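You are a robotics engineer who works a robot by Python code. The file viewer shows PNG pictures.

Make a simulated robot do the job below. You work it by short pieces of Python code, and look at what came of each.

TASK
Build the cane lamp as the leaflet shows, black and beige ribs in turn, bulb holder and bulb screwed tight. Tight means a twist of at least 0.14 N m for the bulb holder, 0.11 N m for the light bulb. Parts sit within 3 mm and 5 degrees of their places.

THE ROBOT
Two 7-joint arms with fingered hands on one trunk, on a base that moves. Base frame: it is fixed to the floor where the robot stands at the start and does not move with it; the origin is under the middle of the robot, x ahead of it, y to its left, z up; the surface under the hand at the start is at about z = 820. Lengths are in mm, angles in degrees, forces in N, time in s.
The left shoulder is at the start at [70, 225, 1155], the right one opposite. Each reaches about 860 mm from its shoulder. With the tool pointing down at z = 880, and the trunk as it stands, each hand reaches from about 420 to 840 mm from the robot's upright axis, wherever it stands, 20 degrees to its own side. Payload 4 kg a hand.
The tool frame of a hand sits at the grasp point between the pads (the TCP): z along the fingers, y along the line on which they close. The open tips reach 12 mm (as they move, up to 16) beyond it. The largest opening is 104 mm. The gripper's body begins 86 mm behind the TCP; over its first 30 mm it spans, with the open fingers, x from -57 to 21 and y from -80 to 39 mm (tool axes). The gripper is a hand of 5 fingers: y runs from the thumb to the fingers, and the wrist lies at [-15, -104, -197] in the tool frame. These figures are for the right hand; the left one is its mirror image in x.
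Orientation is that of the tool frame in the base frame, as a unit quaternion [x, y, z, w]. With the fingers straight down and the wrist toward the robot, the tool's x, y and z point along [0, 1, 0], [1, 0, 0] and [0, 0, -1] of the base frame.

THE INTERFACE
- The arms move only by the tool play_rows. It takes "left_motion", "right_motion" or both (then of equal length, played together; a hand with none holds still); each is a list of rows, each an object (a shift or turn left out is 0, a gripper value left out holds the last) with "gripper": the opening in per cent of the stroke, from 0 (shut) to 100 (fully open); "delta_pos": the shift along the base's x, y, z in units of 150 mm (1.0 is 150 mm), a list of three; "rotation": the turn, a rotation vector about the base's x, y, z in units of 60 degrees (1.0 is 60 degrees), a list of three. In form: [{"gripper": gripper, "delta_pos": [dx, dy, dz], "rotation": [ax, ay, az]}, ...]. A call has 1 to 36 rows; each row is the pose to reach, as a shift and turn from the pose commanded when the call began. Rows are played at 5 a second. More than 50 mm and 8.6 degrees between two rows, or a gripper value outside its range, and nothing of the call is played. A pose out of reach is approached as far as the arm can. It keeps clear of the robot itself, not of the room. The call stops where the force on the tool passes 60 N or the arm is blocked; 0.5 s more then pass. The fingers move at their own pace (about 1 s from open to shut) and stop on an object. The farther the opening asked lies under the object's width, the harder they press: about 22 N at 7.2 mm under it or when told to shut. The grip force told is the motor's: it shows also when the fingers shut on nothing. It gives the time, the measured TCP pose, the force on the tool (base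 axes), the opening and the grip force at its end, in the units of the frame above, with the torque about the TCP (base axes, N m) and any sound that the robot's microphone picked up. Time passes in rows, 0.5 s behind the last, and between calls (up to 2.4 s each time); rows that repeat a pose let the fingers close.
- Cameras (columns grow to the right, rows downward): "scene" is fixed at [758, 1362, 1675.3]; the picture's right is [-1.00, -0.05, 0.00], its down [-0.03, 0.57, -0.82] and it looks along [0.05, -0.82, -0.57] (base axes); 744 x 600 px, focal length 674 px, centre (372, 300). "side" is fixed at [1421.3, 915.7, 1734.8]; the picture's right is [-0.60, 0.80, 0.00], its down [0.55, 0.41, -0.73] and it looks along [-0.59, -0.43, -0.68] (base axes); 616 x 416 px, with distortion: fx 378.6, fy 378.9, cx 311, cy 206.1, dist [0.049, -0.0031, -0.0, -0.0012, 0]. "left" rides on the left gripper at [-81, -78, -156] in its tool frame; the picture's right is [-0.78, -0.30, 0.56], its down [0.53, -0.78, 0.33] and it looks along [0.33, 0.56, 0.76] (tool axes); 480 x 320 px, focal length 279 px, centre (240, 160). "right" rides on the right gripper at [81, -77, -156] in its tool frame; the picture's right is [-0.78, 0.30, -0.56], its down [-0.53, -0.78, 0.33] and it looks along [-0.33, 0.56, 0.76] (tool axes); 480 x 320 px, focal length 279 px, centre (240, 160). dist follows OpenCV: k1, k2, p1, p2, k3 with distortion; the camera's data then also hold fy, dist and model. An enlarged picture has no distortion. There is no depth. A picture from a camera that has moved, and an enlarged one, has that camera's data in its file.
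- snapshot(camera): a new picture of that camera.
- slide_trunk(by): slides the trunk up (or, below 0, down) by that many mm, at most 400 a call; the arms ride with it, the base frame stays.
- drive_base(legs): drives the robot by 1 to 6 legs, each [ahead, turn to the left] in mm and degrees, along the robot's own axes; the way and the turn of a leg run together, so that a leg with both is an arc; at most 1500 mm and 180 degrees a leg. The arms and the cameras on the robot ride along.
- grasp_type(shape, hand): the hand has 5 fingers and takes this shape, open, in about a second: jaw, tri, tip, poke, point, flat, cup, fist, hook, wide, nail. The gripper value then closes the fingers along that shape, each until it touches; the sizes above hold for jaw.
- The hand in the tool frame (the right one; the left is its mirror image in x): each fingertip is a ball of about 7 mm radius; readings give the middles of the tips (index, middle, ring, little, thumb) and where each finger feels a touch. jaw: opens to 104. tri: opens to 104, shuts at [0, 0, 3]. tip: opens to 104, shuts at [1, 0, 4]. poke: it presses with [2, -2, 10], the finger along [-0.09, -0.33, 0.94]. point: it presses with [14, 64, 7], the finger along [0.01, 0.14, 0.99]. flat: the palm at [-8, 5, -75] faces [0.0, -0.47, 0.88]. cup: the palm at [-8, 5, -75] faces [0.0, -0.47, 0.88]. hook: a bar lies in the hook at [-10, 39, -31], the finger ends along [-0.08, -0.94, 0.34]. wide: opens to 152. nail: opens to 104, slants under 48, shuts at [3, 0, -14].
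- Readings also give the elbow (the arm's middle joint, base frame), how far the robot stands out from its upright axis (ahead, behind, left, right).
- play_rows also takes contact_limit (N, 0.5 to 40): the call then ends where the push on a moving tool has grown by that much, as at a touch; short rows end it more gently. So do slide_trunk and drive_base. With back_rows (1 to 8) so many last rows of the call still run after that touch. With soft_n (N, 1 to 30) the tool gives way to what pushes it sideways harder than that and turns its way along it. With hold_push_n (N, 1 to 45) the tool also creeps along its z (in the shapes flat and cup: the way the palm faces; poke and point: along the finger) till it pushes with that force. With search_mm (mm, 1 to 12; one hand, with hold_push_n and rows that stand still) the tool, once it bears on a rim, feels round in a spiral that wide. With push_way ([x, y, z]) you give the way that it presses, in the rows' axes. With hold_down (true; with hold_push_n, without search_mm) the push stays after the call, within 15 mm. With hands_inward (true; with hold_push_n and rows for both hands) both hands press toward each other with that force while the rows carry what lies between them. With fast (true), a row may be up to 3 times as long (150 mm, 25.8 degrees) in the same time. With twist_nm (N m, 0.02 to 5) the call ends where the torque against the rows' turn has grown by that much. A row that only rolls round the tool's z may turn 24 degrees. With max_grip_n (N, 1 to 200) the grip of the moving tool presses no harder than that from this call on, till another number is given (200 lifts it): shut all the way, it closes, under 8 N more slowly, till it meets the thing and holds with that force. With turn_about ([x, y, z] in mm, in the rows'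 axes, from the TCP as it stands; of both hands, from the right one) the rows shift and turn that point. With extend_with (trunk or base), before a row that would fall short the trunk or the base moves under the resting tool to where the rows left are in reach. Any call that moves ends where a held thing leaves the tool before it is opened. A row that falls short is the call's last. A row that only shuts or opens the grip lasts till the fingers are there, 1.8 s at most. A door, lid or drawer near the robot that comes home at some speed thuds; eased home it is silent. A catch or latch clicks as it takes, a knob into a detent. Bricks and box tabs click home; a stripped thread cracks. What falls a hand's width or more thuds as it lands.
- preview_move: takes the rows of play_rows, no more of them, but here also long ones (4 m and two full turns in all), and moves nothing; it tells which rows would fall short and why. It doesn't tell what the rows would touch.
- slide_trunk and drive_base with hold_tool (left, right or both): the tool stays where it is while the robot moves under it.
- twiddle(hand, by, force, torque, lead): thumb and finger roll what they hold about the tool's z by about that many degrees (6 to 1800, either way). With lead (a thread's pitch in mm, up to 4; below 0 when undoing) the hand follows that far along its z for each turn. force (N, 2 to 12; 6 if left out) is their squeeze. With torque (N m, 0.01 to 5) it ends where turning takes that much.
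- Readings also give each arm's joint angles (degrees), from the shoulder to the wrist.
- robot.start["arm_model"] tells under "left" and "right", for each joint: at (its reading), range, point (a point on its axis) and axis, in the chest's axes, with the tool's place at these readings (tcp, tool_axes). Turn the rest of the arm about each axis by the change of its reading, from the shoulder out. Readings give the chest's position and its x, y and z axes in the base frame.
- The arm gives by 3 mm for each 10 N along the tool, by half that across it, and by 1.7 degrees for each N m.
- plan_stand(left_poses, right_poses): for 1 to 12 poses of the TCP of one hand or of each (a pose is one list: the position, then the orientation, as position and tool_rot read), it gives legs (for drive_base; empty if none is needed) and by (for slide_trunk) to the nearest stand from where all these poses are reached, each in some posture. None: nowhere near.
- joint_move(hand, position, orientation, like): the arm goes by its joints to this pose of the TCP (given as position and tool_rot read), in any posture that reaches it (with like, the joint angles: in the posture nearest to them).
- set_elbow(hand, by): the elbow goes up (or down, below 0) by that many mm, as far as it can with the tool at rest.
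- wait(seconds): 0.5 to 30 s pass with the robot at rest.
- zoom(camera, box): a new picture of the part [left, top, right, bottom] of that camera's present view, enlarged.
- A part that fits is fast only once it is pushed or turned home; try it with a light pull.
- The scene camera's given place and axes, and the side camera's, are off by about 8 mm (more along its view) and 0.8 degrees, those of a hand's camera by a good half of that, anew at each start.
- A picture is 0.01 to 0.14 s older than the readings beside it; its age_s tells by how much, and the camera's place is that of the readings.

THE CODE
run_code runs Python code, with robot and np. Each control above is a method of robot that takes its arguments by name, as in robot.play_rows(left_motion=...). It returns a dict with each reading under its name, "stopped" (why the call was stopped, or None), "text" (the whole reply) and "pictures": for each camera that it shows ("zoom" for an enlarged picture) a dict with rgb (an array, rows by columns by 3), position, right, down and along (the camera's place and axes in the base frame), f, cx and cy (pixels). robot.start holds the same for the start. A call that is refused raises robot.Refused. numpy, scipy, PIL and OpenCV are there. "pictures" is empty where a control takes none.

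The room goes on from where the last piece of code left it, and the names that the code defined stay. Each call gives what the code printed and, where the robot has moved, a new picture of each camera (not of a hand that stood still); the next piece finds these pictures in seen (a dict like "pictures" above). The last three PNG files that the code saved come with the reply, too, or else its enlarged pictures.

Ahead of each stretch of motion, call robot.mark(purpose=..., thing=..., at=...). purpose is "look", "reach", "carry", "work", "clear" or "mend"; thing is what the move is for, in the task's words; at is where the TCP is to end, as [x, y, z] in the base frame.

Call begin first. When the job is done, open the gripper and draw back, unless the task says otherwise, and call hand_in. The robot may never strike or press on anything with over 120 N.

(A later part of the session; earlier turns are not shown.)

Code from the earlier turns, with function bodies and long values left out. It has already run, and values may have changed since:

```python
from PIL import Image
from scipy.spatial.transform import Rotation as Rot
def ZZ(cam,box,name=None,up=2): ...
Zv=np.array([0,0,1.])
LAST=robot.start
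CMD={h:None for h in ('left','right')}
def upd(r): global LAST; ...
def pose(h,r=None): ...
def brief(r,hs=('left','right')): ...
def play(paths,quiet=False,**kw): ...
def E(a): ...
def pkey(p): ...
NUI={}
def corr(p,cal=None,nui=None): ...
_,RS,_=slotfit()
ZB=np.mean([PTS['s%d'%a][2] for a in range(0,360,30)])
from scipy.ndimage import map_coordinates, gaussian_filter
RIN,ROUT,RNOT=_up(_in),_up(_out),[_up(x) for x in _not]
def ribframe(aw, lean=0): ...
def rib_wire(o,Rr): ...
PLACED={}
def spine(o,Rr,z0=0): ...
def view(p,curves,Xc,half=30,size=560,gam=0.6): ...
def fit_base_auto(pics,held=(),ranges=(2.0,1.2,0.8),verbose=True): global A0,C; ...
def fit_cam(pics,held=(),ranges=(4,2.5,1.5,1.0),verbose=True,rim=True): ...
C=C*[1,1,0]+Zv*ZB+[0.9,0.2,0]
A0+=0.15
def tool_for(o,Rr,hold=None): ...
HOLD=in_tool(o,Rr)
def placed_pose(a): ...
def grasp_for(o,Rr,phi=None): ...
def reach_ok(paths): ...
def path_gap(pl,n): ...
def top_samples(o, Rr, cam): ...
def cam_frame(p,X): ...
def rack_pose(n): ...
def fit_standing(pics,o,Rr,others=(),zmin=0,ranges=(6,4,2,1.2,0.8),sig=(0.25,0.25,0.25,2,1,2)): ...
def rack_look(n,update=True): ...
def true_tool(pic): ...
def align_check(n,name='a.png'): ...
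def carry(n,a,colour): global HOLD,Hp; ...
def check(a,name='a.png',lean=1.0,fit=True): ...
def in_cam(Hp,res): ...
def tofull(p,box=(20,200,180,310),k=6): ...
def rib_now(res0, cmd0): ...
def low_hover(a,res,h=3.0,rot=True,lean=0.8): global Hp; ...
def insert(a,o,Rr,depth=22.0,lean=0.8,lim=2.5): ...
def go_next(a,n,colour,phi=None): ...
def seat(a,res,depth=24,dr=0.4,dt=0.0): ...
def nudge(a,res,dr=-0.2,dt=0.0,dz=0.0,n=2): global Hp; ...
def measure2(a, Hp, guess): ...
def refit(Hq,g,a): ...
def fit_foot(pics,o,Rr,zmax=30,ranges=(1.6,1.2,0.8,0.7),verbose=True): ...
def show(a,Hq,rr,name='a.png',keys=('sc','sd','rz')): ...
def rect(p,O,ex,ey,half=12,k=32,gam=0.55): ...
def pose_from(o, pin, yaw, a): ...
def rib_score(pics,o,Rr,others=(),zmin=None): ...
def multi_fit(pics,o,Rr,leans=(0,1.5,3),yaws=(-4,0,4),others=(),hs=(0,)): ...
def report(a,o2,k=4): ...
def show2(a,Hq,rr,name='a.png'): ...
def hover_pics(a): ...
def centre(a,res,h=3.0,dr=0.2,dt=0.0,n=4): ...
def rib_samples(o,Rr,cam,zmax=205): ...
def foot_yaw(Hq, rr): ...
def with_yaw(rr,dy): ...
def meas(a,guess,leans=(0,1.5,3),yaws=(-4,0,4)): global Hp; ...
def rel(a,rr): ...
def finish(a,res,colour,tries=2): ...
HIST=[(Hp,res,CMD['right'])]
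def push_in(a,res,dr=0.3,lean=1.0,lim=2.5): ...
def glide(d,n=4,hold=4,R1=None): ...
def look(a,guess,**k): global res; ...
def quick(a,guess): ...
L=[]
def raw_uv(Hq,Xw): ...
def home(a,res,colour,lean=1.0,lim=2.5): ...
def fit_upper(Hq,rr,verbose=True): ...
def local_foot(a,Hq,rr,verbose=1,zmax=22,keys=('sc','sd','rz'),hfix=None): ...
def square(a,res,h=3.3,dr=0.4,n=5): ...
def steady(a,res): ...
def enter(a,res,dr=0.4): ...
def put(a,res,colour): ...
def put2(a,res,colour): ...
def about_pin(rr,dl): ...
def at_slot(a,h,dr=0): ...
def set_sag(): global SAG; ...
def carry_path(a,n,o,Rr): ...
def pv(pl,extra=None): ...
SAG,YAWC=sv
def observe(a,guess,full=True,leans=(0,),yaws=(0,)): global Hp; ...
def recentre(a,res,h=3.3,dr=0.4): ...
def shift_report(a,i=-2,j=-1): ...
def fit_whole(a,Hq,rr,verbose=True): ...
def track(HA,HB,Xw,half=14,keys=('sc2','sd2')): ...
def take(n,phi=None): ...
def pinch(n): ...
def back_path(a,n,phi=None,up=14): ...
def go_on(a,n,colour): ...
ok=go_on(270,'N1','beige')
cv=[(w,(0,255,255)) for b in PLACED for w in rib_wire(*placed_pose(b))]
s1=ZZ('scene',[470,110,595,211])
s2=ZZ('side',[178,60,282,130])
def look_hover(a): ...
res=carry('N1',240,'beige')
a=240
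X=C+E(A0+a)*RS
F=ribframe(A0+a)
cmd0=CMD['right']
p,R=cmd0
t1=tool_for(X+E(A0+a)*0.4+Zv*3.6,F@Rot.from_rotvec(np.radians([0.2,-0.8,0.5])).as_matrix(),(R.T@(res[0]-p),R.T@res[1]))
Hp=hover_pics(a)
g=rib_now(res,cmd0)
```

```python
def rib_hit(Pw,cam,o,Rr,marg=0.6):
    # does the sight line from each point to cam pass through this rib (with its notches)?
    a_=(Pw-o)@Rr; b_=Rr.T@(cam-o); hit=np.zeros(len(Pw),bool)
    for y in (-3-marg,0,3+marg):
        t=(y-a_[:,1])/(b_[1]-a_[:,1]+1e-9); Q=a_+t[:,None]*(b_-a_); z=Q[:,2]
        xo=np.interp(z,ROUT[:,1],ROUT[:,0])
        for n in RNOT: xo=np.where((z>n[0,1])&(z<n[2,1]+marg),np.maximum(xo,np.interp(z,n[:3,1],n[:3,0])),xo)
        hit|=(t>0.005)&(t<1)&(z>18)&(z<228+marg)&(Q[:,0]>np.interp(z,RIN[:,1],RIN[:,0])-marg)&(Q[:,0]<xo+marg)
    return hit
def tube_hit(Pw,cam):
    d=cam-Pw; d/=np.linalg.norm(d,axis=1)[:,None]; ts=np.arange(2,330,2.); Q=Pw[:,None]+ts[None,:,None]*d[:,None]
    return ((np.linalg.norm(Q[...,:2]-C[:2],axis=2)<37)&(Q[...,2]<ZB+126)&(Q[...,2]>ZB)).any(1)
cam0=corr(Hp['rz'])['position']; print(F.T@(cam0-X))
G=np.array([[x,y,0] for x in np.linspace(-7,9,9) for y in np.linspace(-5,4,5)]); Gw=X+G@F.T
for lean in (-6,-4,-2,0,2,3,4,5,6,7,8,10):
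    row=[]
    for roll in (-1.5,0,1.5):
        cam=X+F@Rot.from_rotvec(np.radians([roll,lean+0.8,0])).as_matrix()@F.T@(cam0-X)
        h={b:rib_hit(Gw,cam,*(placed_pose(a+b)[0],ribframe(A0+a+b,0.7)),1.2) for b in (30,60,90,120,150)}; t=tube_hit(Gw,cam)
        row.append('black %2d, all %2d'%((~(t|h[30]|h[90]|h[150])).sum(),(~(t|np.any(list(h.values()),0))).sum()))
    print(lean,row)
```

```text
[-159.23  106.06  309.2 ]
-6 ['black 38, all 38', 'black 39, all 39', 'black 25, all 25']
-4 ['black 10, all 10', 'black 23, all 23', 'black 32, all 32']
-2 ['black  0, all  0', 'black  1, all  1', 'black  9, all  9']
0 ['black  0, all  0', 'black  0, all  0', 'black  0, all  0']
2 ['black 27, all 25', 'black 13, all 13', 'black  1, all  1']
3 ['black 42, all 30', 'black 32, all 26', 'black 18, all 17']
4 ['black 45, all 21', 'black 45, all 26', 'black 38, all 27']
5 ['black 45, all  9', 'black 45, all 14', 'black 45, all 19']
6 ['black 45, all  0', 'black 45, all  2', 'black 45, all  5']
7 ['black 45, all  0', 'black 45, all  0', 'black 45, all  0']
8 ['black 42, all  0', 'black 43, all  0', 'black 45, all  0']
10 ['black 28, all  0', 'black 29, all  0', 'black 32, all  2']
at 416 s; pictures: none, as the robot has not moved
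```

```python
def occluded(X,cam,others=(),rad=7.0):
    occ=tube_hit(X,cam)
    for b in PLACED: occ|=rib_hit(X,cam,*PPOSE.get(b,(placed_pose(b)[0],ribframe(A0+b,0.7))),1.0 if b in PPOSE else 1.8)
    if len(others):
        d=cam-X; d=d/np.linalg.norm(d,axis=1)[:,None]
        Sx=np.vstack(others); V=Sx[None]-X[:,None]; t=(V*d[:,None]).sum(2); dist=np.linalg.norm(V-t[...,None]*d[:,None],axis=2)
        occ|=((dist<rad)&(t>-4)).any(1)
    return occ
PPOSE={}
cmd0=CMD['right']; p,R=cmd0
t1=tool_for(X+E(A0+a)*0.2+Zv*4.0,F@Rot.from_rotvec(np.radians([0.0,4.4,0.3])).as_matrix(),(R.T@(g[0]-p),R.T@g[1]))
print(F.T@(t1[0]-p),pv([(t1[0],t1[1],None)]))
glide(t1[0]-p,n=6,hold=4,R1=t1[1])
res=observe(a,rib_now(g,cmd0),leans=(0,0.8,-0.8),yaws=(0,))
```

```text
[20.22  0.97  3.19] every row is in reach
base [ 428.68 -250.02  853.32] -12.484889359167438 moved [ 0.01 -0.03  0.02] res 0.13 [64, 91]
cam [ 0.42 -0.38 -0.01  0.09  0.08  0.  ] res 0.08 [14, 11]
331 [ 1.12 -0.17  4.46] [ 0.15  4.13 -0.08]
upper [(119, 4.82), (119, 4.67), (117, 4.63)] expected 4.00
LOCAL 62 [ 1.01 -0.17  4.97] ['scene n13 0.08', 'right n26 -0.03'] | others [-0.17, -0.16, -0.14]
foot edges (shift,yaw,weight): [(0.12, 0.7, 25.0), (-0.05, 0.7, 25.0)]
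rot [0.07 4.13 0.52]
at 419 s; pictures: scene, right, side, a.png
```

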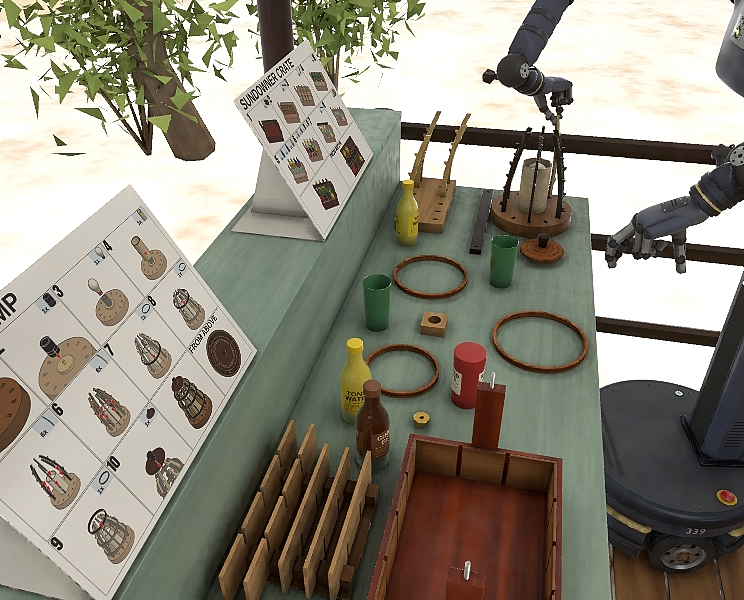

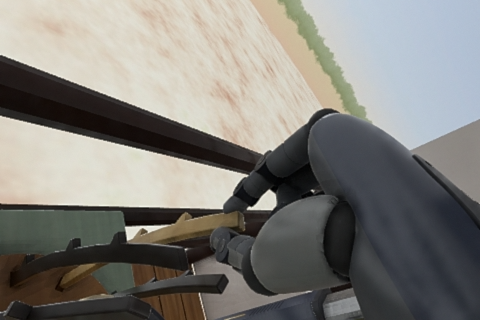

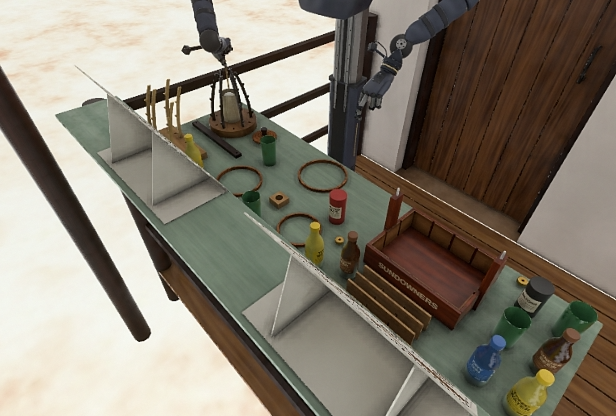

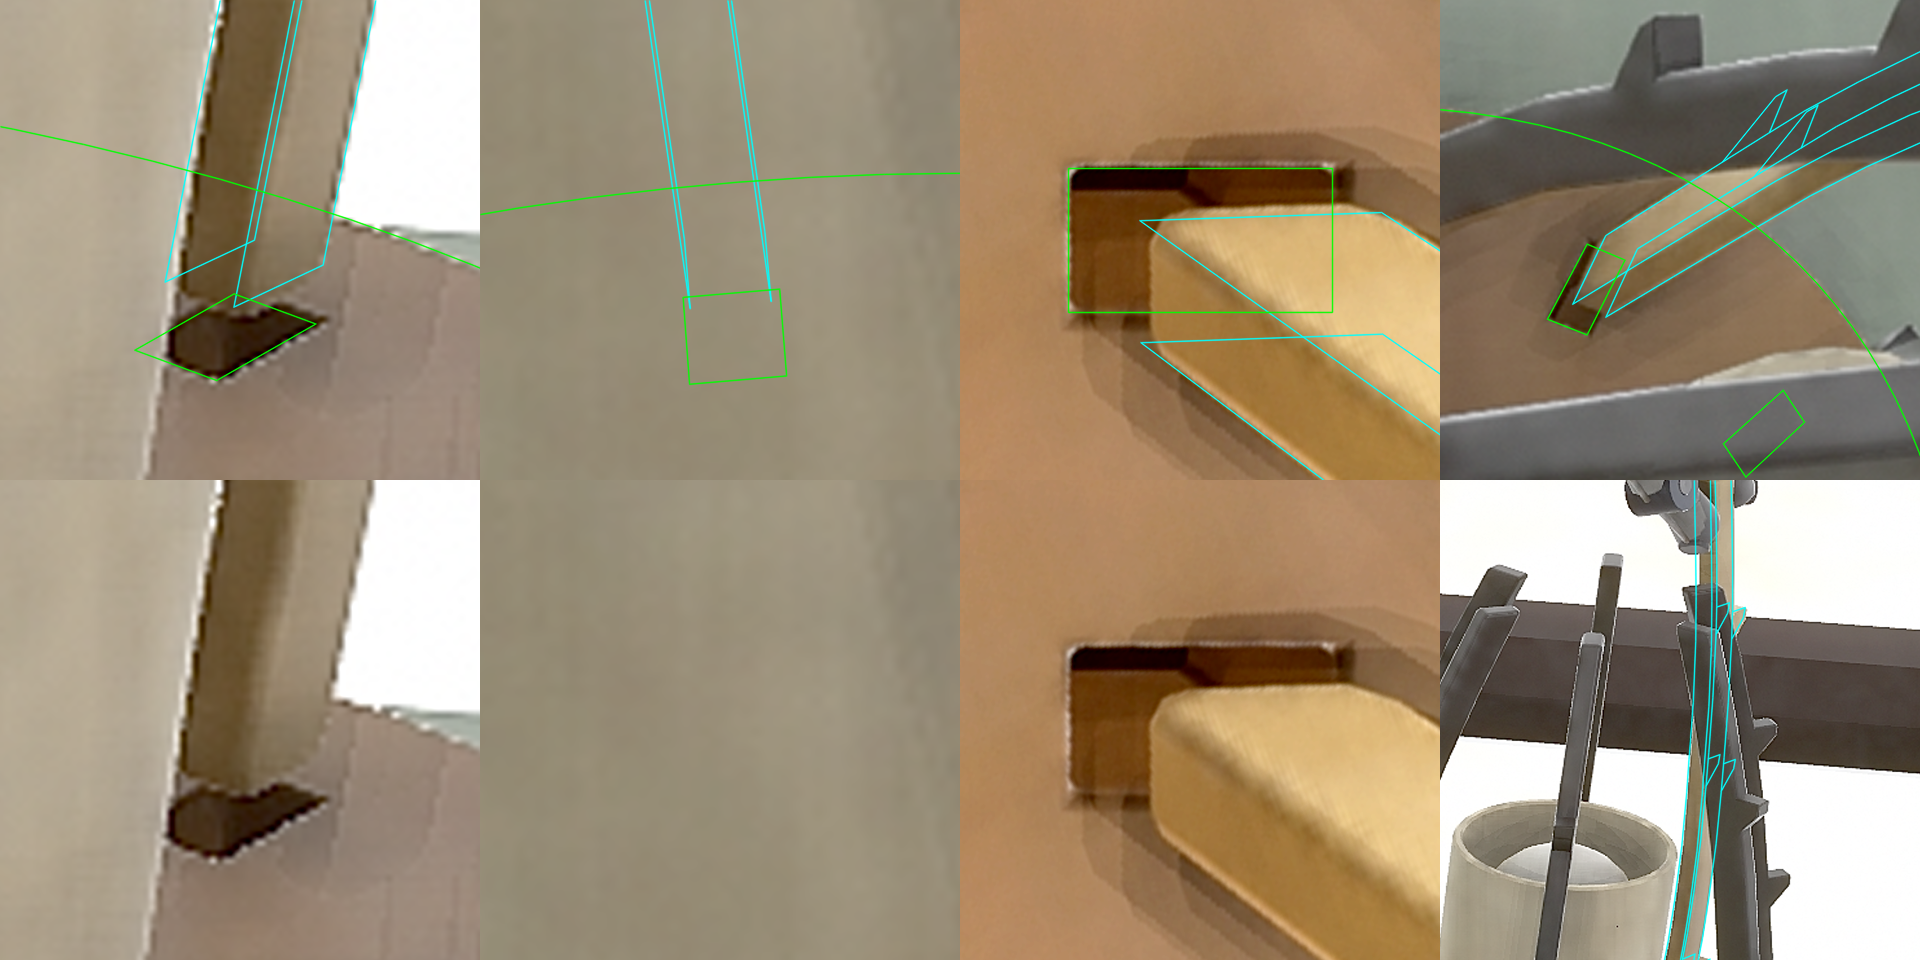

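```python
def enter(a,res,dr=0.4):
    cmd0=CMD['right']; p,R=cmd0; e=rel(a,res); d=ribframe(A0+a)@np.array([dr-e[0],-e[1],0]); h0=e[2]
    h1=min(h0,3.0); k=4 if (np.linalg.norm(d)>0.5 or h0-h1>1.2) else 2
    hs=list(np.linspace(h0,h1,k+1)[1:])+list(np.arange(h1-0.4,0.1,-0.42))
    robot.mark(purpose='carry',thing='rib',at=[float(x) for x in p-Zv*(h0+18.5)])
    r=play({'right':[(p+d*min(1,(i+1)/k)+Zv*(h-h0),R,None) for i,h in enumerate(hs)]},quiet=True); print('F',r['right_wrist_force'])
    return observe(a,rib_now(res,cmd0),full=False)
def home(a,res,colour,lean=0.9,lim=2.5):
    p,R=CMD['right']; o,Rr=res; X=C+E(A0+a)*RS; h0=o[2]-ZB; F=ribframe(A0+a); hold=(R.T@(o-p),R.T@Rr)
    v0=np.degrees(Rot.from_matrix(F.T@Rr).as_rotvec()); v1=np.array([-0.175*v0[2],-lean,v0[2]])
    hs=[x for x in (0.4,-0.6,-1.9,-3.6) if x<h0-0.4]+list(np.arange(-5.5,-16.1,-2.1))+list(np.arange(-17.2,-23.5,-1.2))
    pl=[]
    for h in hs:
        u=np.clip((-h-1.5)/14.5,0,1); u=0.5*u+0.5*(3*u*u-2*u**3)
        t=tool_for(o+(X+E(A0+a)*0.3-o)*[u,u,0]+Zv*(h-h0),F@Rot.from_rotvec(np.radians(v0+(v1-v0)*u)).as_matrix(),hold); pl.append((t[0],t[1],None))
    if not reach_ok({'right':pl[:-3]}): return None
    r=play({'right':pl},contact_limit=lim); pq,Rq=pose('right'); h=(pq+Rq@hold[0])[2]-ZB
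    print('foot height by the readings %.1f'%h); check(a,'b.png')
    ok=h<-15
    if ok: PLACED[a%360]=colour
    return ok
res=steady(240,res); print('mean',rel(240,res))
res=enter(240,res,dr=0.3)
```

```text
upper [(116, 4.82), (115, 4.91), (112, 4.63)] expected 4.97
LOCAL 63 [1.04 0.17 4.94] ['scene n13 0.10', 'right n26 -0.02'] | others [0.17, 0.2, 0.19]
mean [1.02 0.   4.95]
F [0.4, 0.2, 1.7]
upper [(97, 1.65), (97, 1.58), (96, 1.64)] expected 0.50
LOCAL 41 [2.08 1.1  2.07] ['scene n11 -0.01', 'right n17 -0.02'] | others [3.22, 0.03, -0.01]
at 422 s; pictures: scene, right, side, a.png
```

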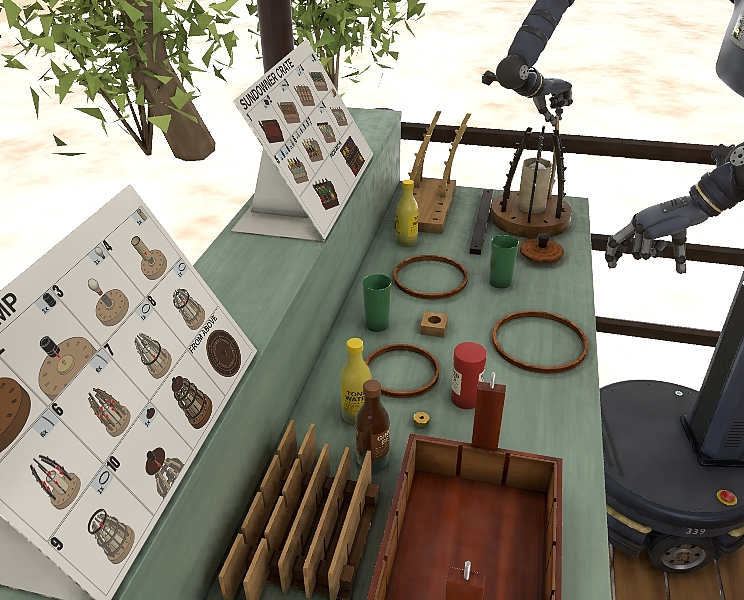

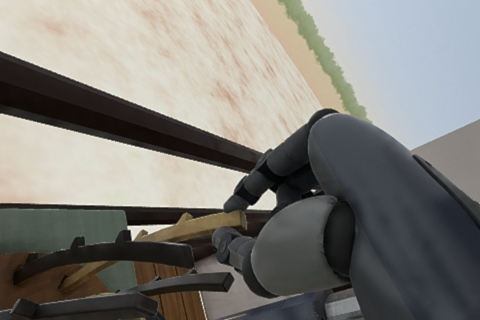

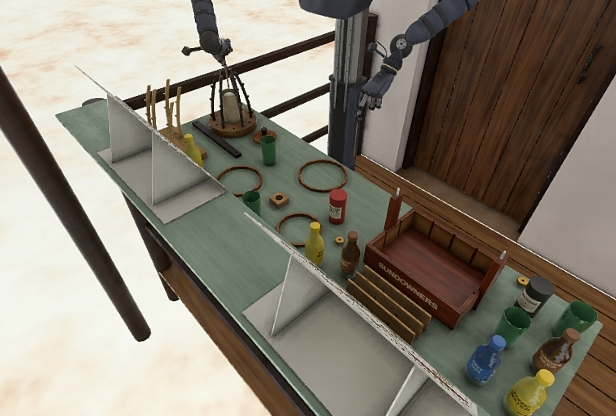

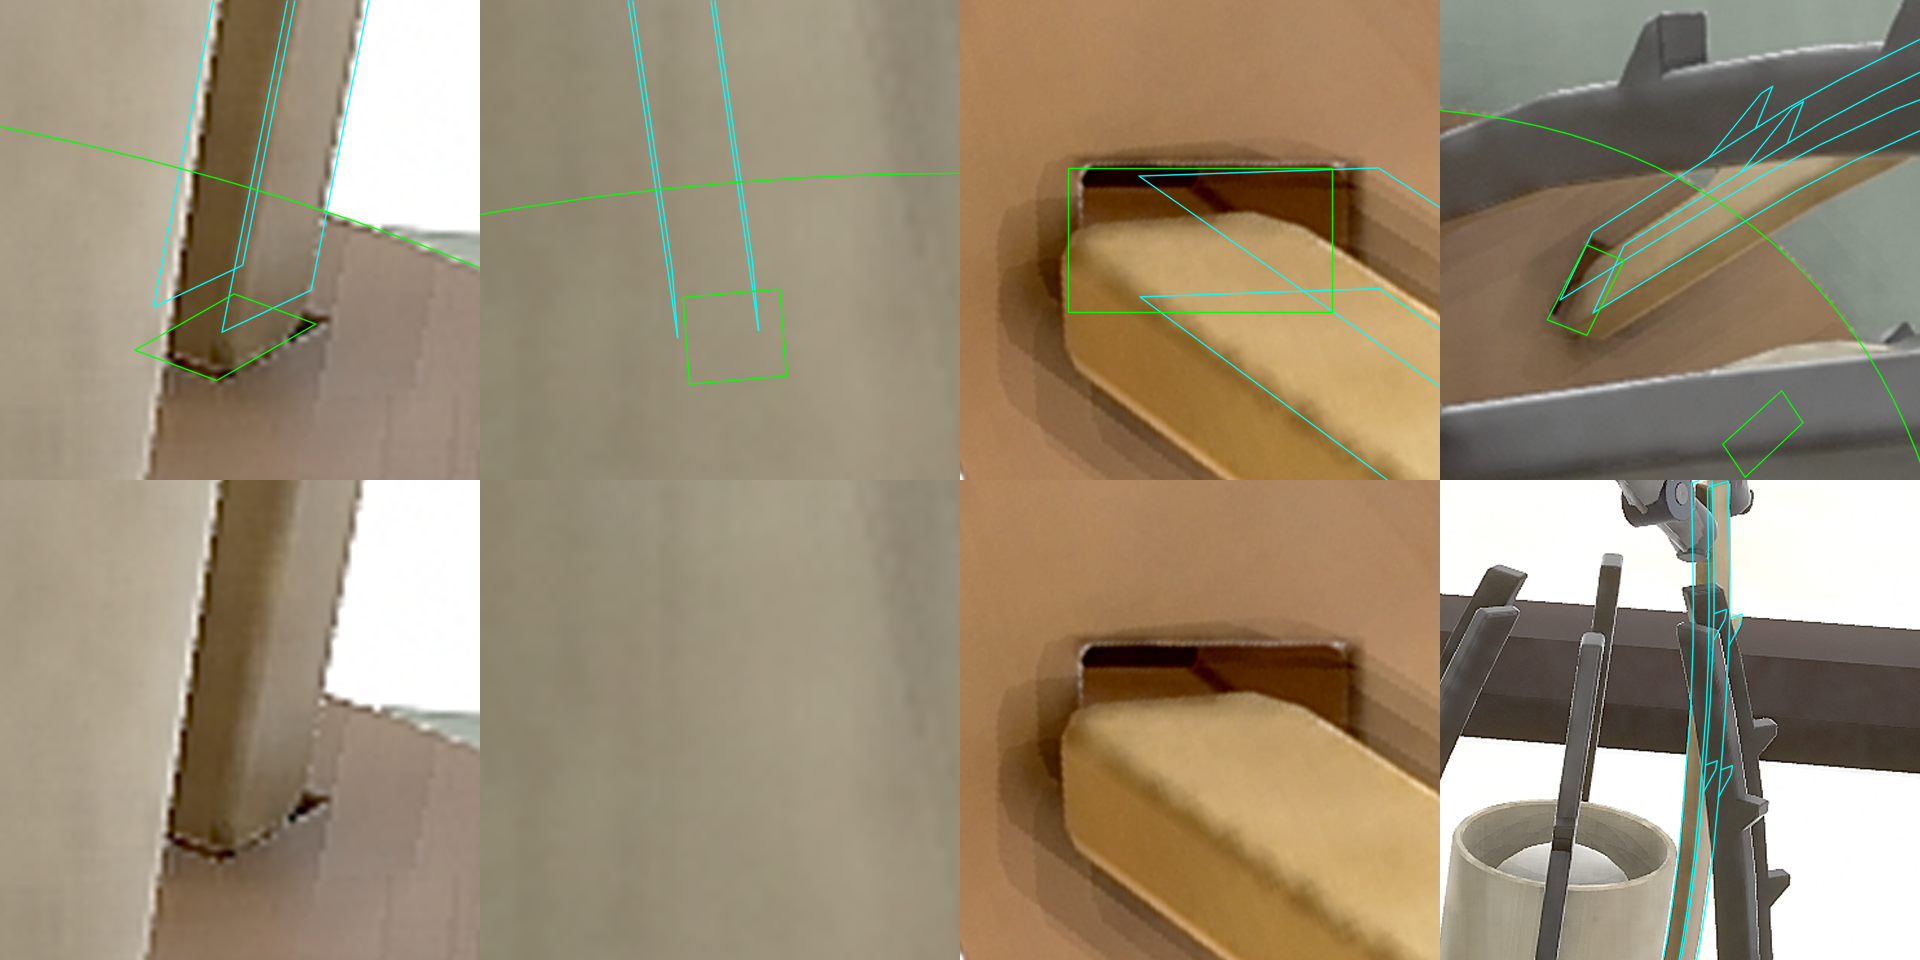

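```python
def hand_moved(a,i=-2,j=-1):
    pt,Rt=HIST[i][2]; F=ribframe(A0+a); x,e=track(HIST[i][0],HIST[j][0],pt+Rt@np.array([0,-12,-4.]),10)
    print('hand moved',F.T@x,'(%.2f)'%e,'asked',F.T@(HIST[j][2][0]-HIST[i][2][0]))
hand_moved(240,-3,-2); hand_moved(240); shift_report(240)
r1=local_foot(240,Hp,with_yaw((X+F@np.array([-2.8,-1.3,2]),res[1]),2),hfix=ZB+2.1); foot_yaw(Hp,r1); show2(240,Hp,r1); brief(LAST,['right'])
```

```text
hand moved [-0.05 -0.03  0.05] (0.02) asked [0. 0. 0.]
hand moved [-0.83  0.39 -2.7 ] (0.30) asked [-0.72 -0.   -4.45]
tool shift [ 0.94 -0.47 -6.81] rot [ 0.11 -0.09  0.  ] rigid foot [ 1.29 -0.04 -6.78] asked [-0.72 -0.   -4.45]
LOCAL 65 [-2.22 -1.48  2.08] ['scene n10 -0.04', 'right n26 -0.04'] | others [-1.48, -1.48, -1.48]
foot edges (shift,yaw,weight): [(-0.1, 0.7, 25.0), (-0.03, 0.4, 25.0)]
t421.5 right [ 388.5 -293.6 1077.9] err [ 0.51 -0.22 -1.22] [-0.07 -0.14  0.07] F [0.4, 0.2, 1.7] M [-0.01, -0.02, -0.02] w 10.9 gf 6.5 q [  89   30 -128   84  -70  109    0] elb [ 362 -374 1417]
    right_touch: [[1.5, 5.8, 2.7], -, -, -, [-0.3, -5.7, 2.5]]
    right joints allow a turn about the tool's z of: [180.0, -170.0]
at 422 s; pictures: a.png
```

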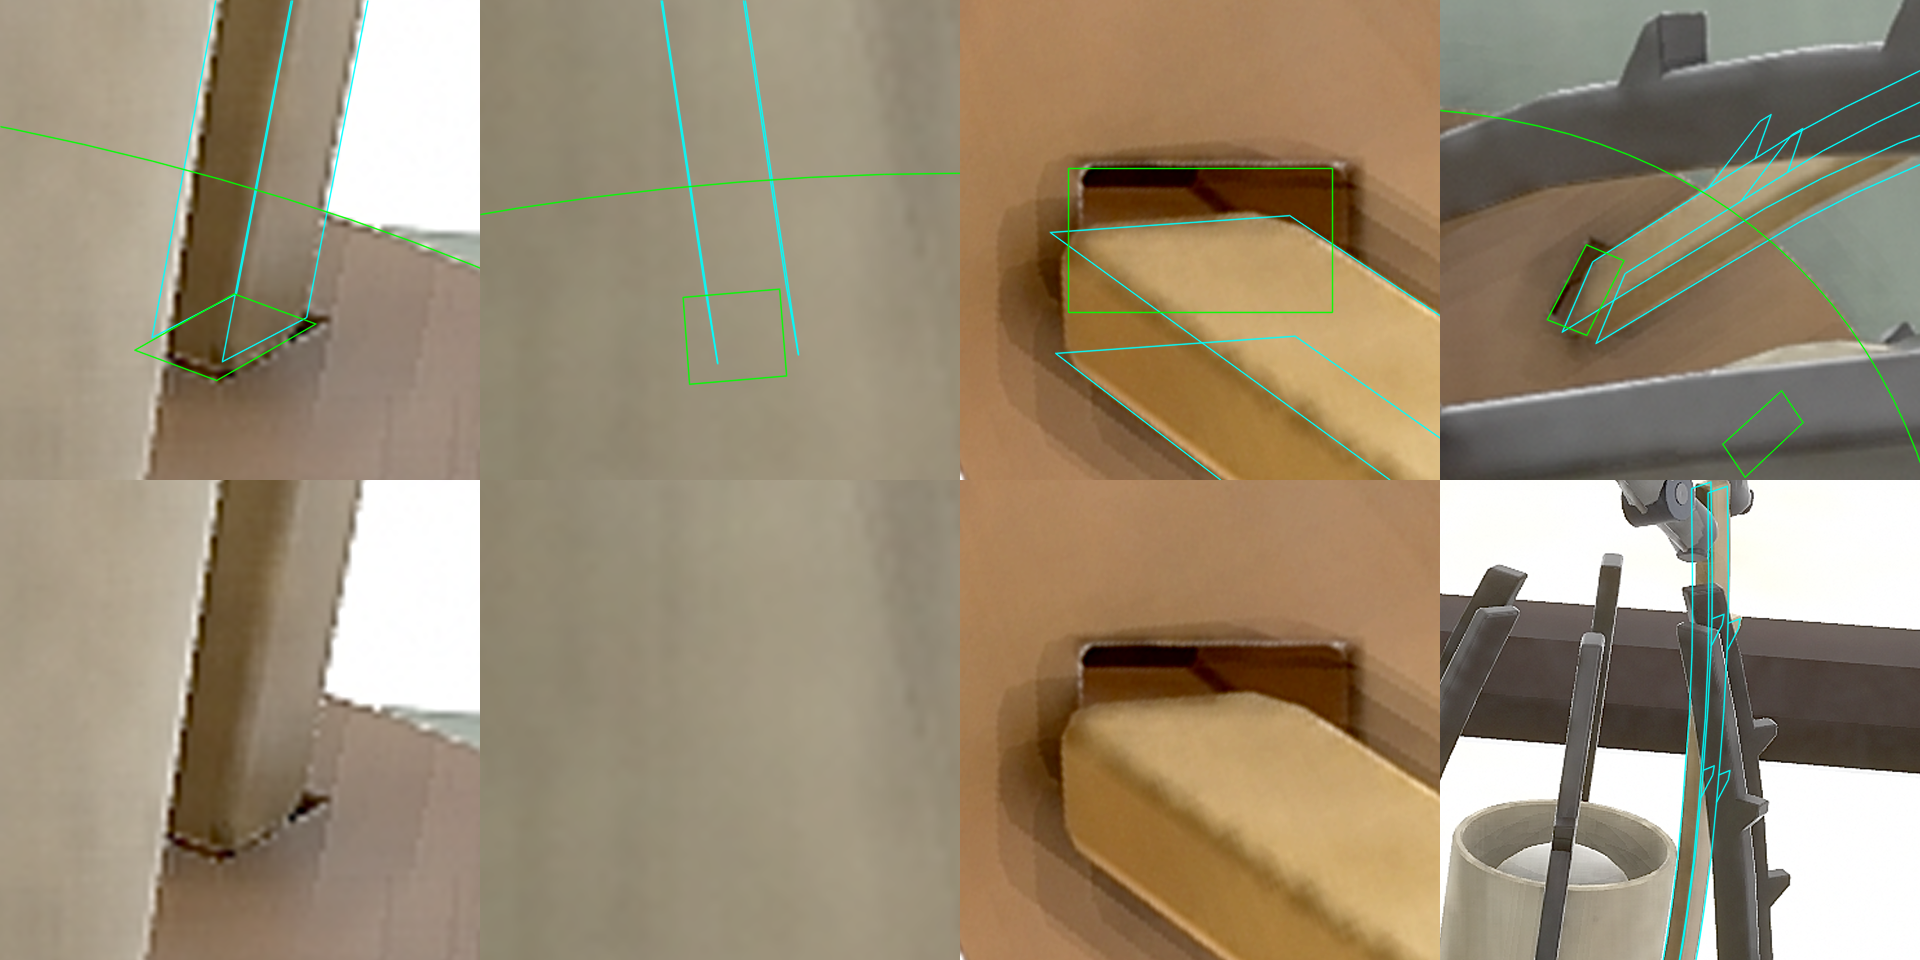

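```python
hov=HIST[-2][1]
robot.mark(purpose='mend',thing='beige rib',at=[float(x) for x in CMD['right'][0]+Zv*4])
glide(Zv*4.0,n=4,hold=5)
res=observe(240,(hov[0]-Zv*0.4-E(A0+240)*0.7,hov[1]),leans=(0,0.8,-0.8),yaws=(0,2))
```

```text
base [ 428.68 -250.02  853.32] -12.486437473256375 moved [ 0.01  0.   -0.  ] res 0.13 [64, 91]
cam [-1.3  -0.37  3.51  0.17 -0.04  0.03] res 0.09 [14, 13]
305 [-2.71  1.38  3.36] [ 0.59  5.55 -0.45]
upper [(96, 3.82), (96, 3.7), (95, 3.65)] expected 4.54
LOCAL 61 [-2.8   1.44  3.88] ['scene n11 0.13', 'right n26 -0.01'] | others [1.44, 1.45, 1.44]
foot edges (shift,yaw,weight): [(0.13, 0.5, 25.0), (-0.09, 0.8, 25.0)]
rot [ 0.54  5.55 -0.02]
at 424 s; pictures: scene, side, a.png
```

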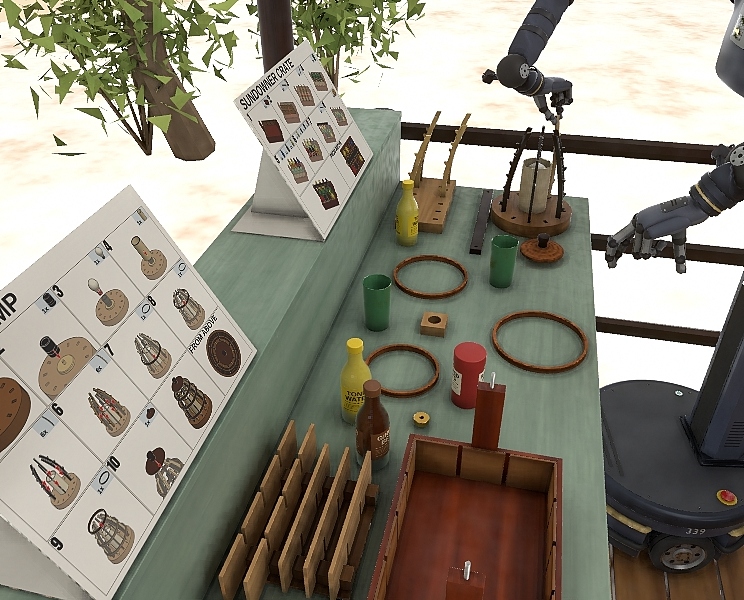

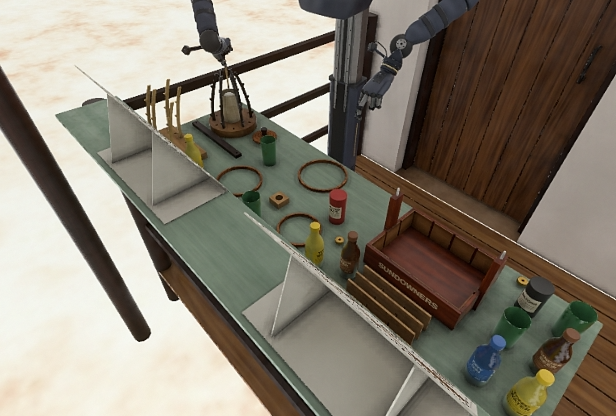

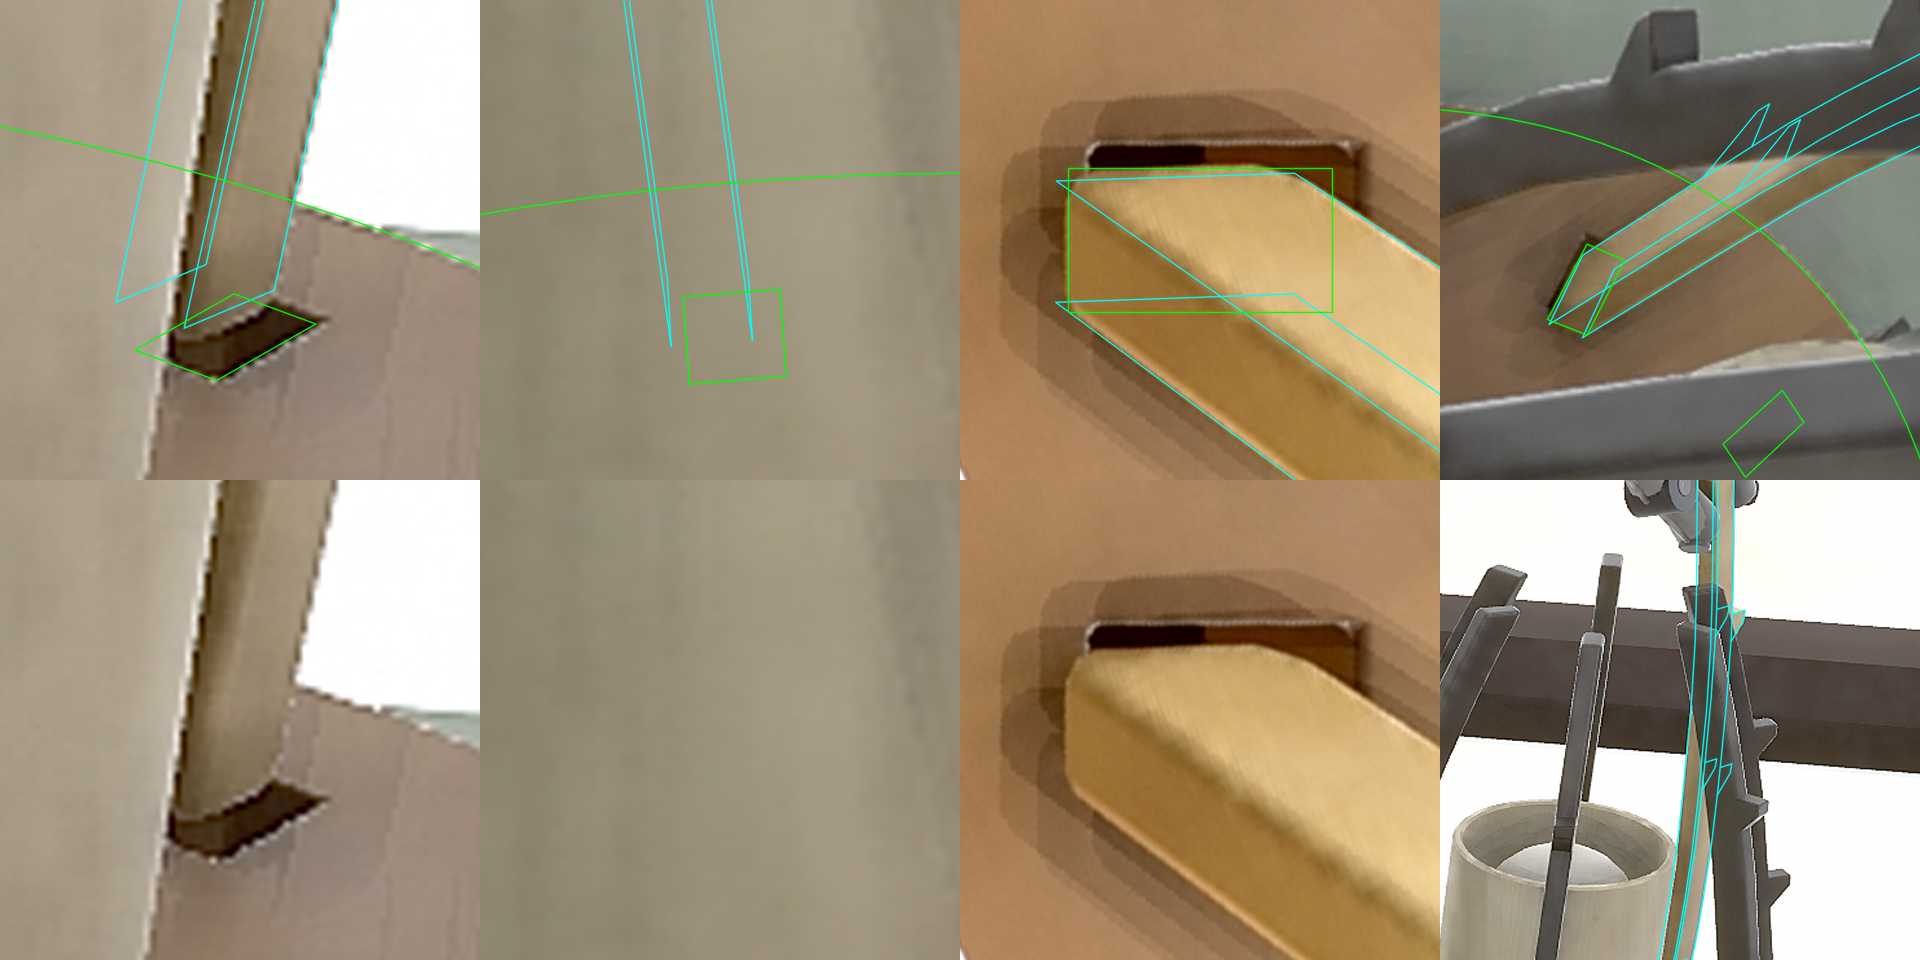

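```python
def slot_marks(a,p):
    X=C+E(A0+a)*RS; k=20; im=rect(p,X,E(A0+a),E(A0+a+90),half=12,k=k).astype(float).mean(2); im=gaussian_filter(im,1.5)
    u=(np.arange(480)+0.5)/k-12; ys=-u
    cols=(u>-3.5)&(u<3.5); prof=np.median(im[:,cols],1); g=np.r_[np.zeros(4),prof[:-8]-prof[8:],np.zeros(4)]
    m=(ys>1.8)&(ys<6.8); i=np.argmax(np.where(m,g,-1e9)); w=np.clip(g[i-5:i+6]-g[i]*0.6,0,None); ye=(ys[i-5:i+6]*w).sum()/w.sum()
    rows=(ys<ye-0.35)&(ys>ye-0.65); pr=im[rows].mean(0); g2=np.r_[np.zeros(4),pr[:-8]-pr[8:],np.zeros(4)]
    m=(u>-9.3)&(u<-4); j=np.argmax(np.where(m,g2,-1e9)); w=np.clip(g2[j-5:j+6]-g2[j]*0.6,0,None); xl=(u[j-5:j+6]*w).sum()/max(w.sum(),1e-6)
    m=(u>4)&(u<10); j2=np.argmin(np.where(m,g2,1e9)); xr=u[j2]
    return ye,g[i],xl,g2[j],xr,-g2[j2]
for Hq,_,_ in HIST: print(np.round(slot_marks(240,Hq['rz']),2))
for Hq,_,_ in L: print('150',np.round(slot_marks(150,Hq['rz']),2))
```

```text
[  4.42 148.15   0.     0.     9.38  10.44]
[ 1.77  5.69 -6.45  7.87  7.07 90.65]
[  3.65  56.38  -6.38 111.93   7.77  29.08]
[  3.71  57.01  -6.38 107.33   7.77  26.71]
[ 3.68 56.63 -5.77 90.81  8.18 25.29]
[ 4.69 75.73 -5.44 74.76  8.43 28.69]
150 [ 3.77 59.75 -6.49 68.29  7.68 32.91]
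150 [ 3.69 56.41 -6.43 51.27  7.77 37.69]
150 [ 3.61 56.62 -6.44 57.53  7.77 40.67]
150 [ 3.68 59.99 -6.43 63.1   7.82 34.21]
at 424 s; pictures: none, as the robot has not moved
```

```python
def snap(a,Hq,verbose=True):
    ye,gy,xl,gl,xr,gr=slot_marks(a,Hq['rz']); d=np.zeros(3)
    if gy>30 and abs(ye-3.68)<2.6:
        d[1]=ye-3.68
        if gl>35 and abs(xl+6.43)<2.6 and (gr<15 or abs(xr-xl-14.2)<0.7): d[0]=xl+6.43
        elif gr>18 and abs(xr-7.77)<2: d[0]=xr-7.77
    p=Hq['rz']; corr(p); key=pkey(p); NUI[key]=NUI.get(key,np.zeros(6)).copy(); NUI[key][:3]-=p['R'].T@(ribframe(A0+a)@d)
    if verbose: print('snap',d[:2],np.round([gy,gl,gr]))
def observe(a,guess,full=True,leans=(0,),yaws=(0,)):
    global Hp
    Hp=hover_pics(a); rr=guess
    if full: fit_base_auto([Hp['sc'],Hp['sd']],[spine(*rr)])
    fit_cam([Hp['rw'],Hp['rz']],[spine(*rr,6)],verbose=full); snap(a,Hp)
    if full:
        o2=multi_fit([Hp[k] for k in ('sc','sd','rw','rz','sc2','sd2')],*rr,leans,yaws); report(a,o2,1); rr=o2[0][1]
    up=fit_upper(Hp,rr); hu=up[0][1][0][2]+0.3; print('upper',[(int(s),round(q[0][2]-ZB,2).item()) for s,q in up],'expected %.2f'%(guess[0][2]-ZB))
    if up[0][0]<80: hu=guess[0][2] if len(leans)==1 else rr[0][2]
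    rr=local_foot(a,Hp,rr,hfix=hu)
    if full:
        fy=foot_yaw(Hp,rr)
        if fy and fy[0][2]>11 and abs(fy[0][0])<0.22 and abs(fy[0][1])<4.5: rr=with_yaw(rr,fy[0][1]*0.85)
        print('rot',np.degrees(Rot.from_matrix(ribframe(A0+a).T@rr[1]).as_rotvec()))
    show2(a,Hp,rr); HIST.append((Hp,rr,CMD['right'])); del HIST[:-6]
    return rr
snap(240,Hp); res=local_foot(240,Hp,(res[0]-F@np.array([1,1,0.]),res[1]),hfix=ZB+4.0)
res=recentre(240,res,h=2.9,dr=0.5); hand_moved(240)
res=steady(240,res); print('mean',rel(240,res))
```

```text
snap [0.99 1.01] [76. 75. 29.]
LOCAL 68 [-3.97  0.59  4.03] ['scene n11 0.04', 'right n26 0.01'] | others [0.59, 0.58, 0.59]
snap [ 0.04 -0.  ] [ 74. 104.  25.]
upper [(126, 4.02), (125, 3.89), (125, 3.88)] expected 2.90
LOCAL 71 [ 2.13 -1.6   4.22] ['scene n26 -0.02', 'right n26 -0.07'] | others [-1.62, -1.59, -1.61]
hand moved [ 4.08 -0.82 -0.64] (0.15) asked [ 4.47 -0.59 -1.13]
snap [ 0.03 -0.06] [ 75. 106.  25.]
upper [(129, 3.9), (127, 4.03), (127, 4.05)] expected 4.22
LOCAL 70 [ 2.3  -1.91  4.04] ['scene n26 0.02', 'right n26 -0.08'] | others [-1.92, -1.89, -1.9]
mean [ 2.22 -1.75  4.13]
at 426 s; pictures: scene, right, side, a.png
```

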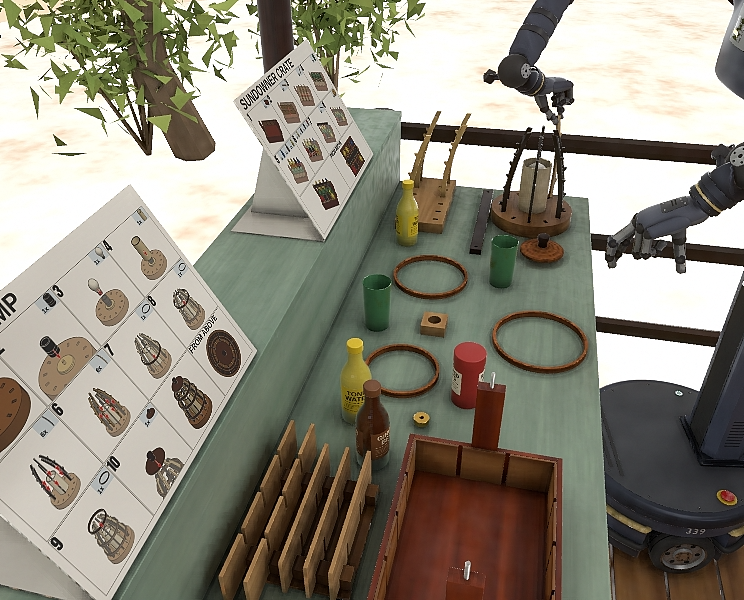

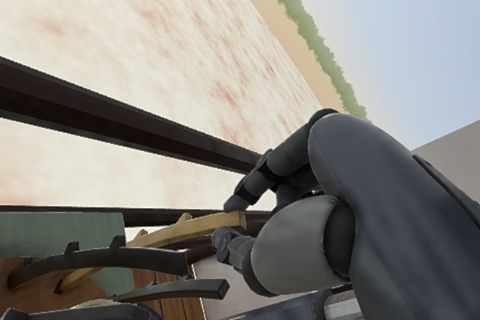

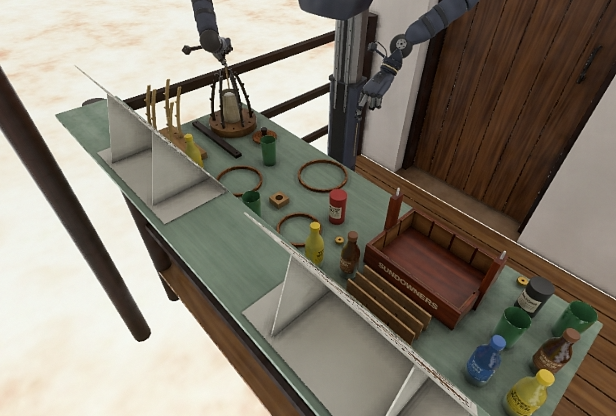

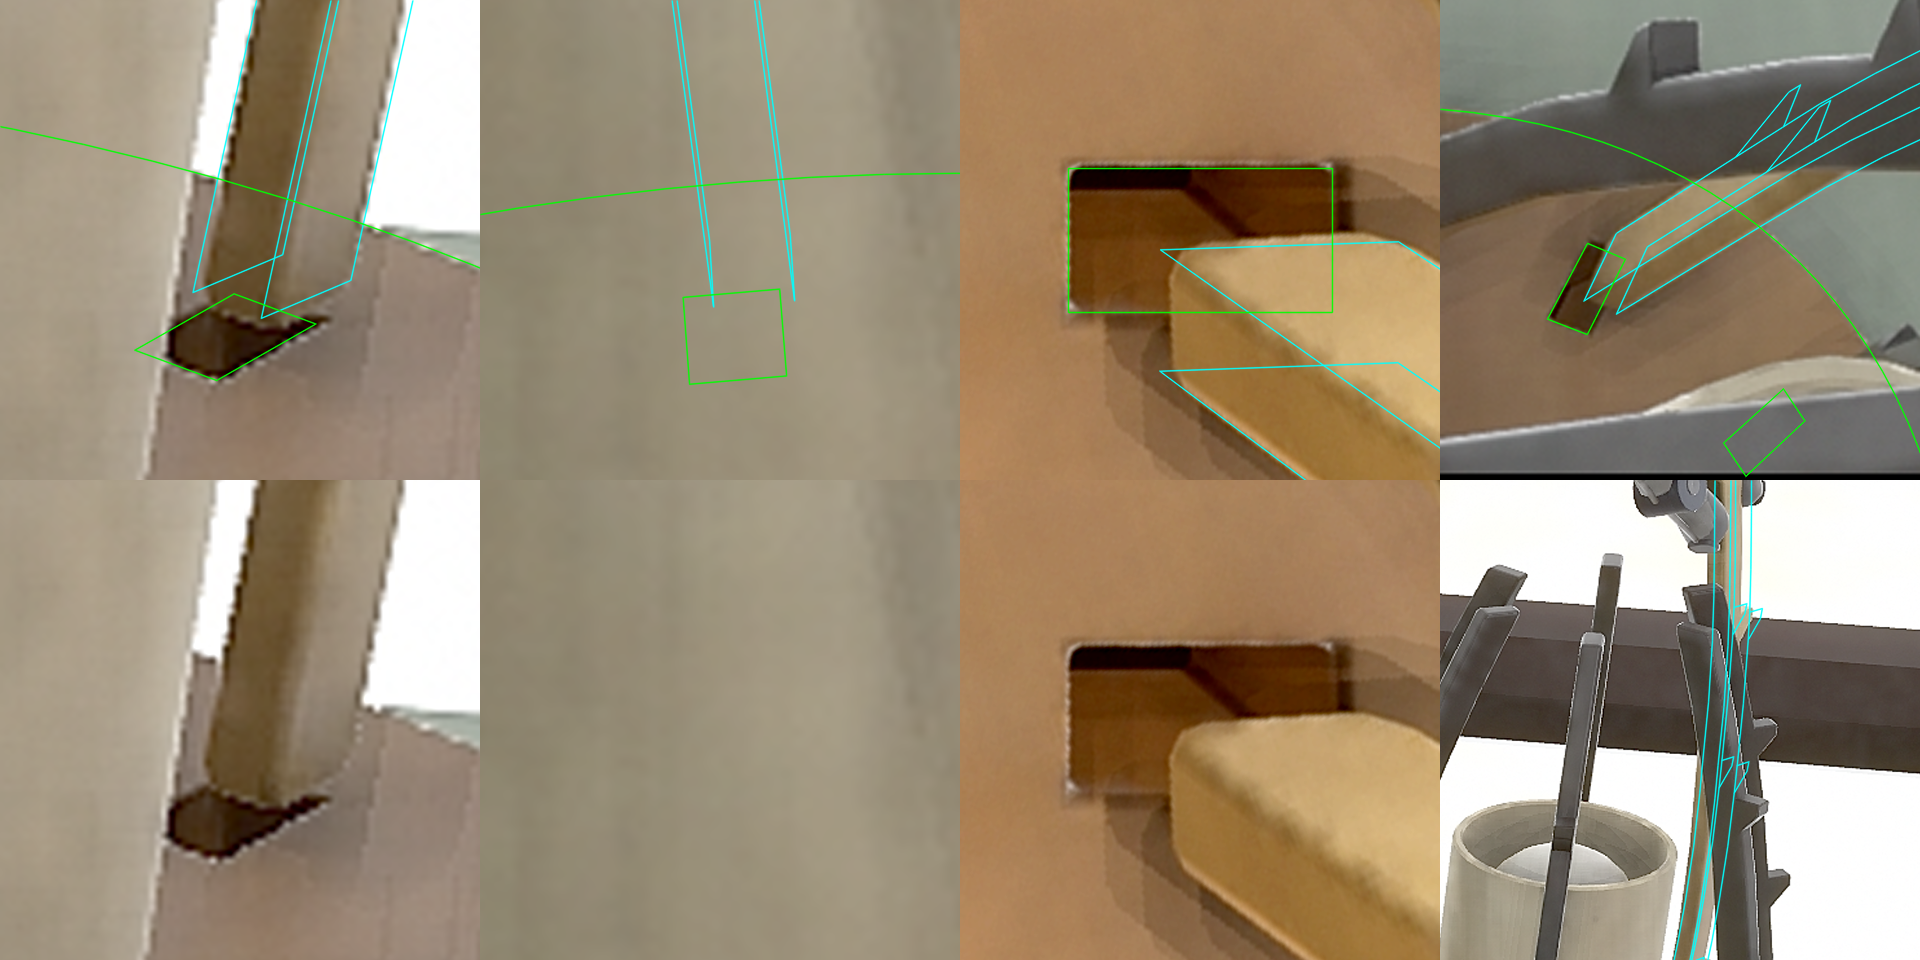

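```python
res=(res[0],res[1]@Rot.from_rotvec(np.radians([-0.5,-0.8,0])).as_matrix())
res=recentre(240,res,h=2.9,dr=0.5); hand_moved(240)
res=steady(240,res); print('mean',rel(240,res))
```

```text
snap [ 0.07 -0.1 ] [ 36. 114.  34.]
upper [(98, 2.65), (95, 2.83), (94, 3.1)] expected 2.90
LOCAL 60 [0.89 0.57 2.92] ['scene n13 0.02', 'right n26 -0.05'] | others [0.56, 0.56, 0.55]
hand moved [-1.59  2.28 -1.01] (0.03) asked [-1.72  1.75 -1.23]
snap [0. 0.] [13. 15.  2.]
upper [(93, 1.89), (92, 1.77), (90, 2.11)] expected 2.92
LOCAL 28 [-1.83  2.37  2.18] ['scene n13 0.01', 'right n9 0.06'] | others [2.19, -1.29, -1.26]
mean [-0.47  1.47  2.55]
at 429 s; pictures: scene, side, a.png
```

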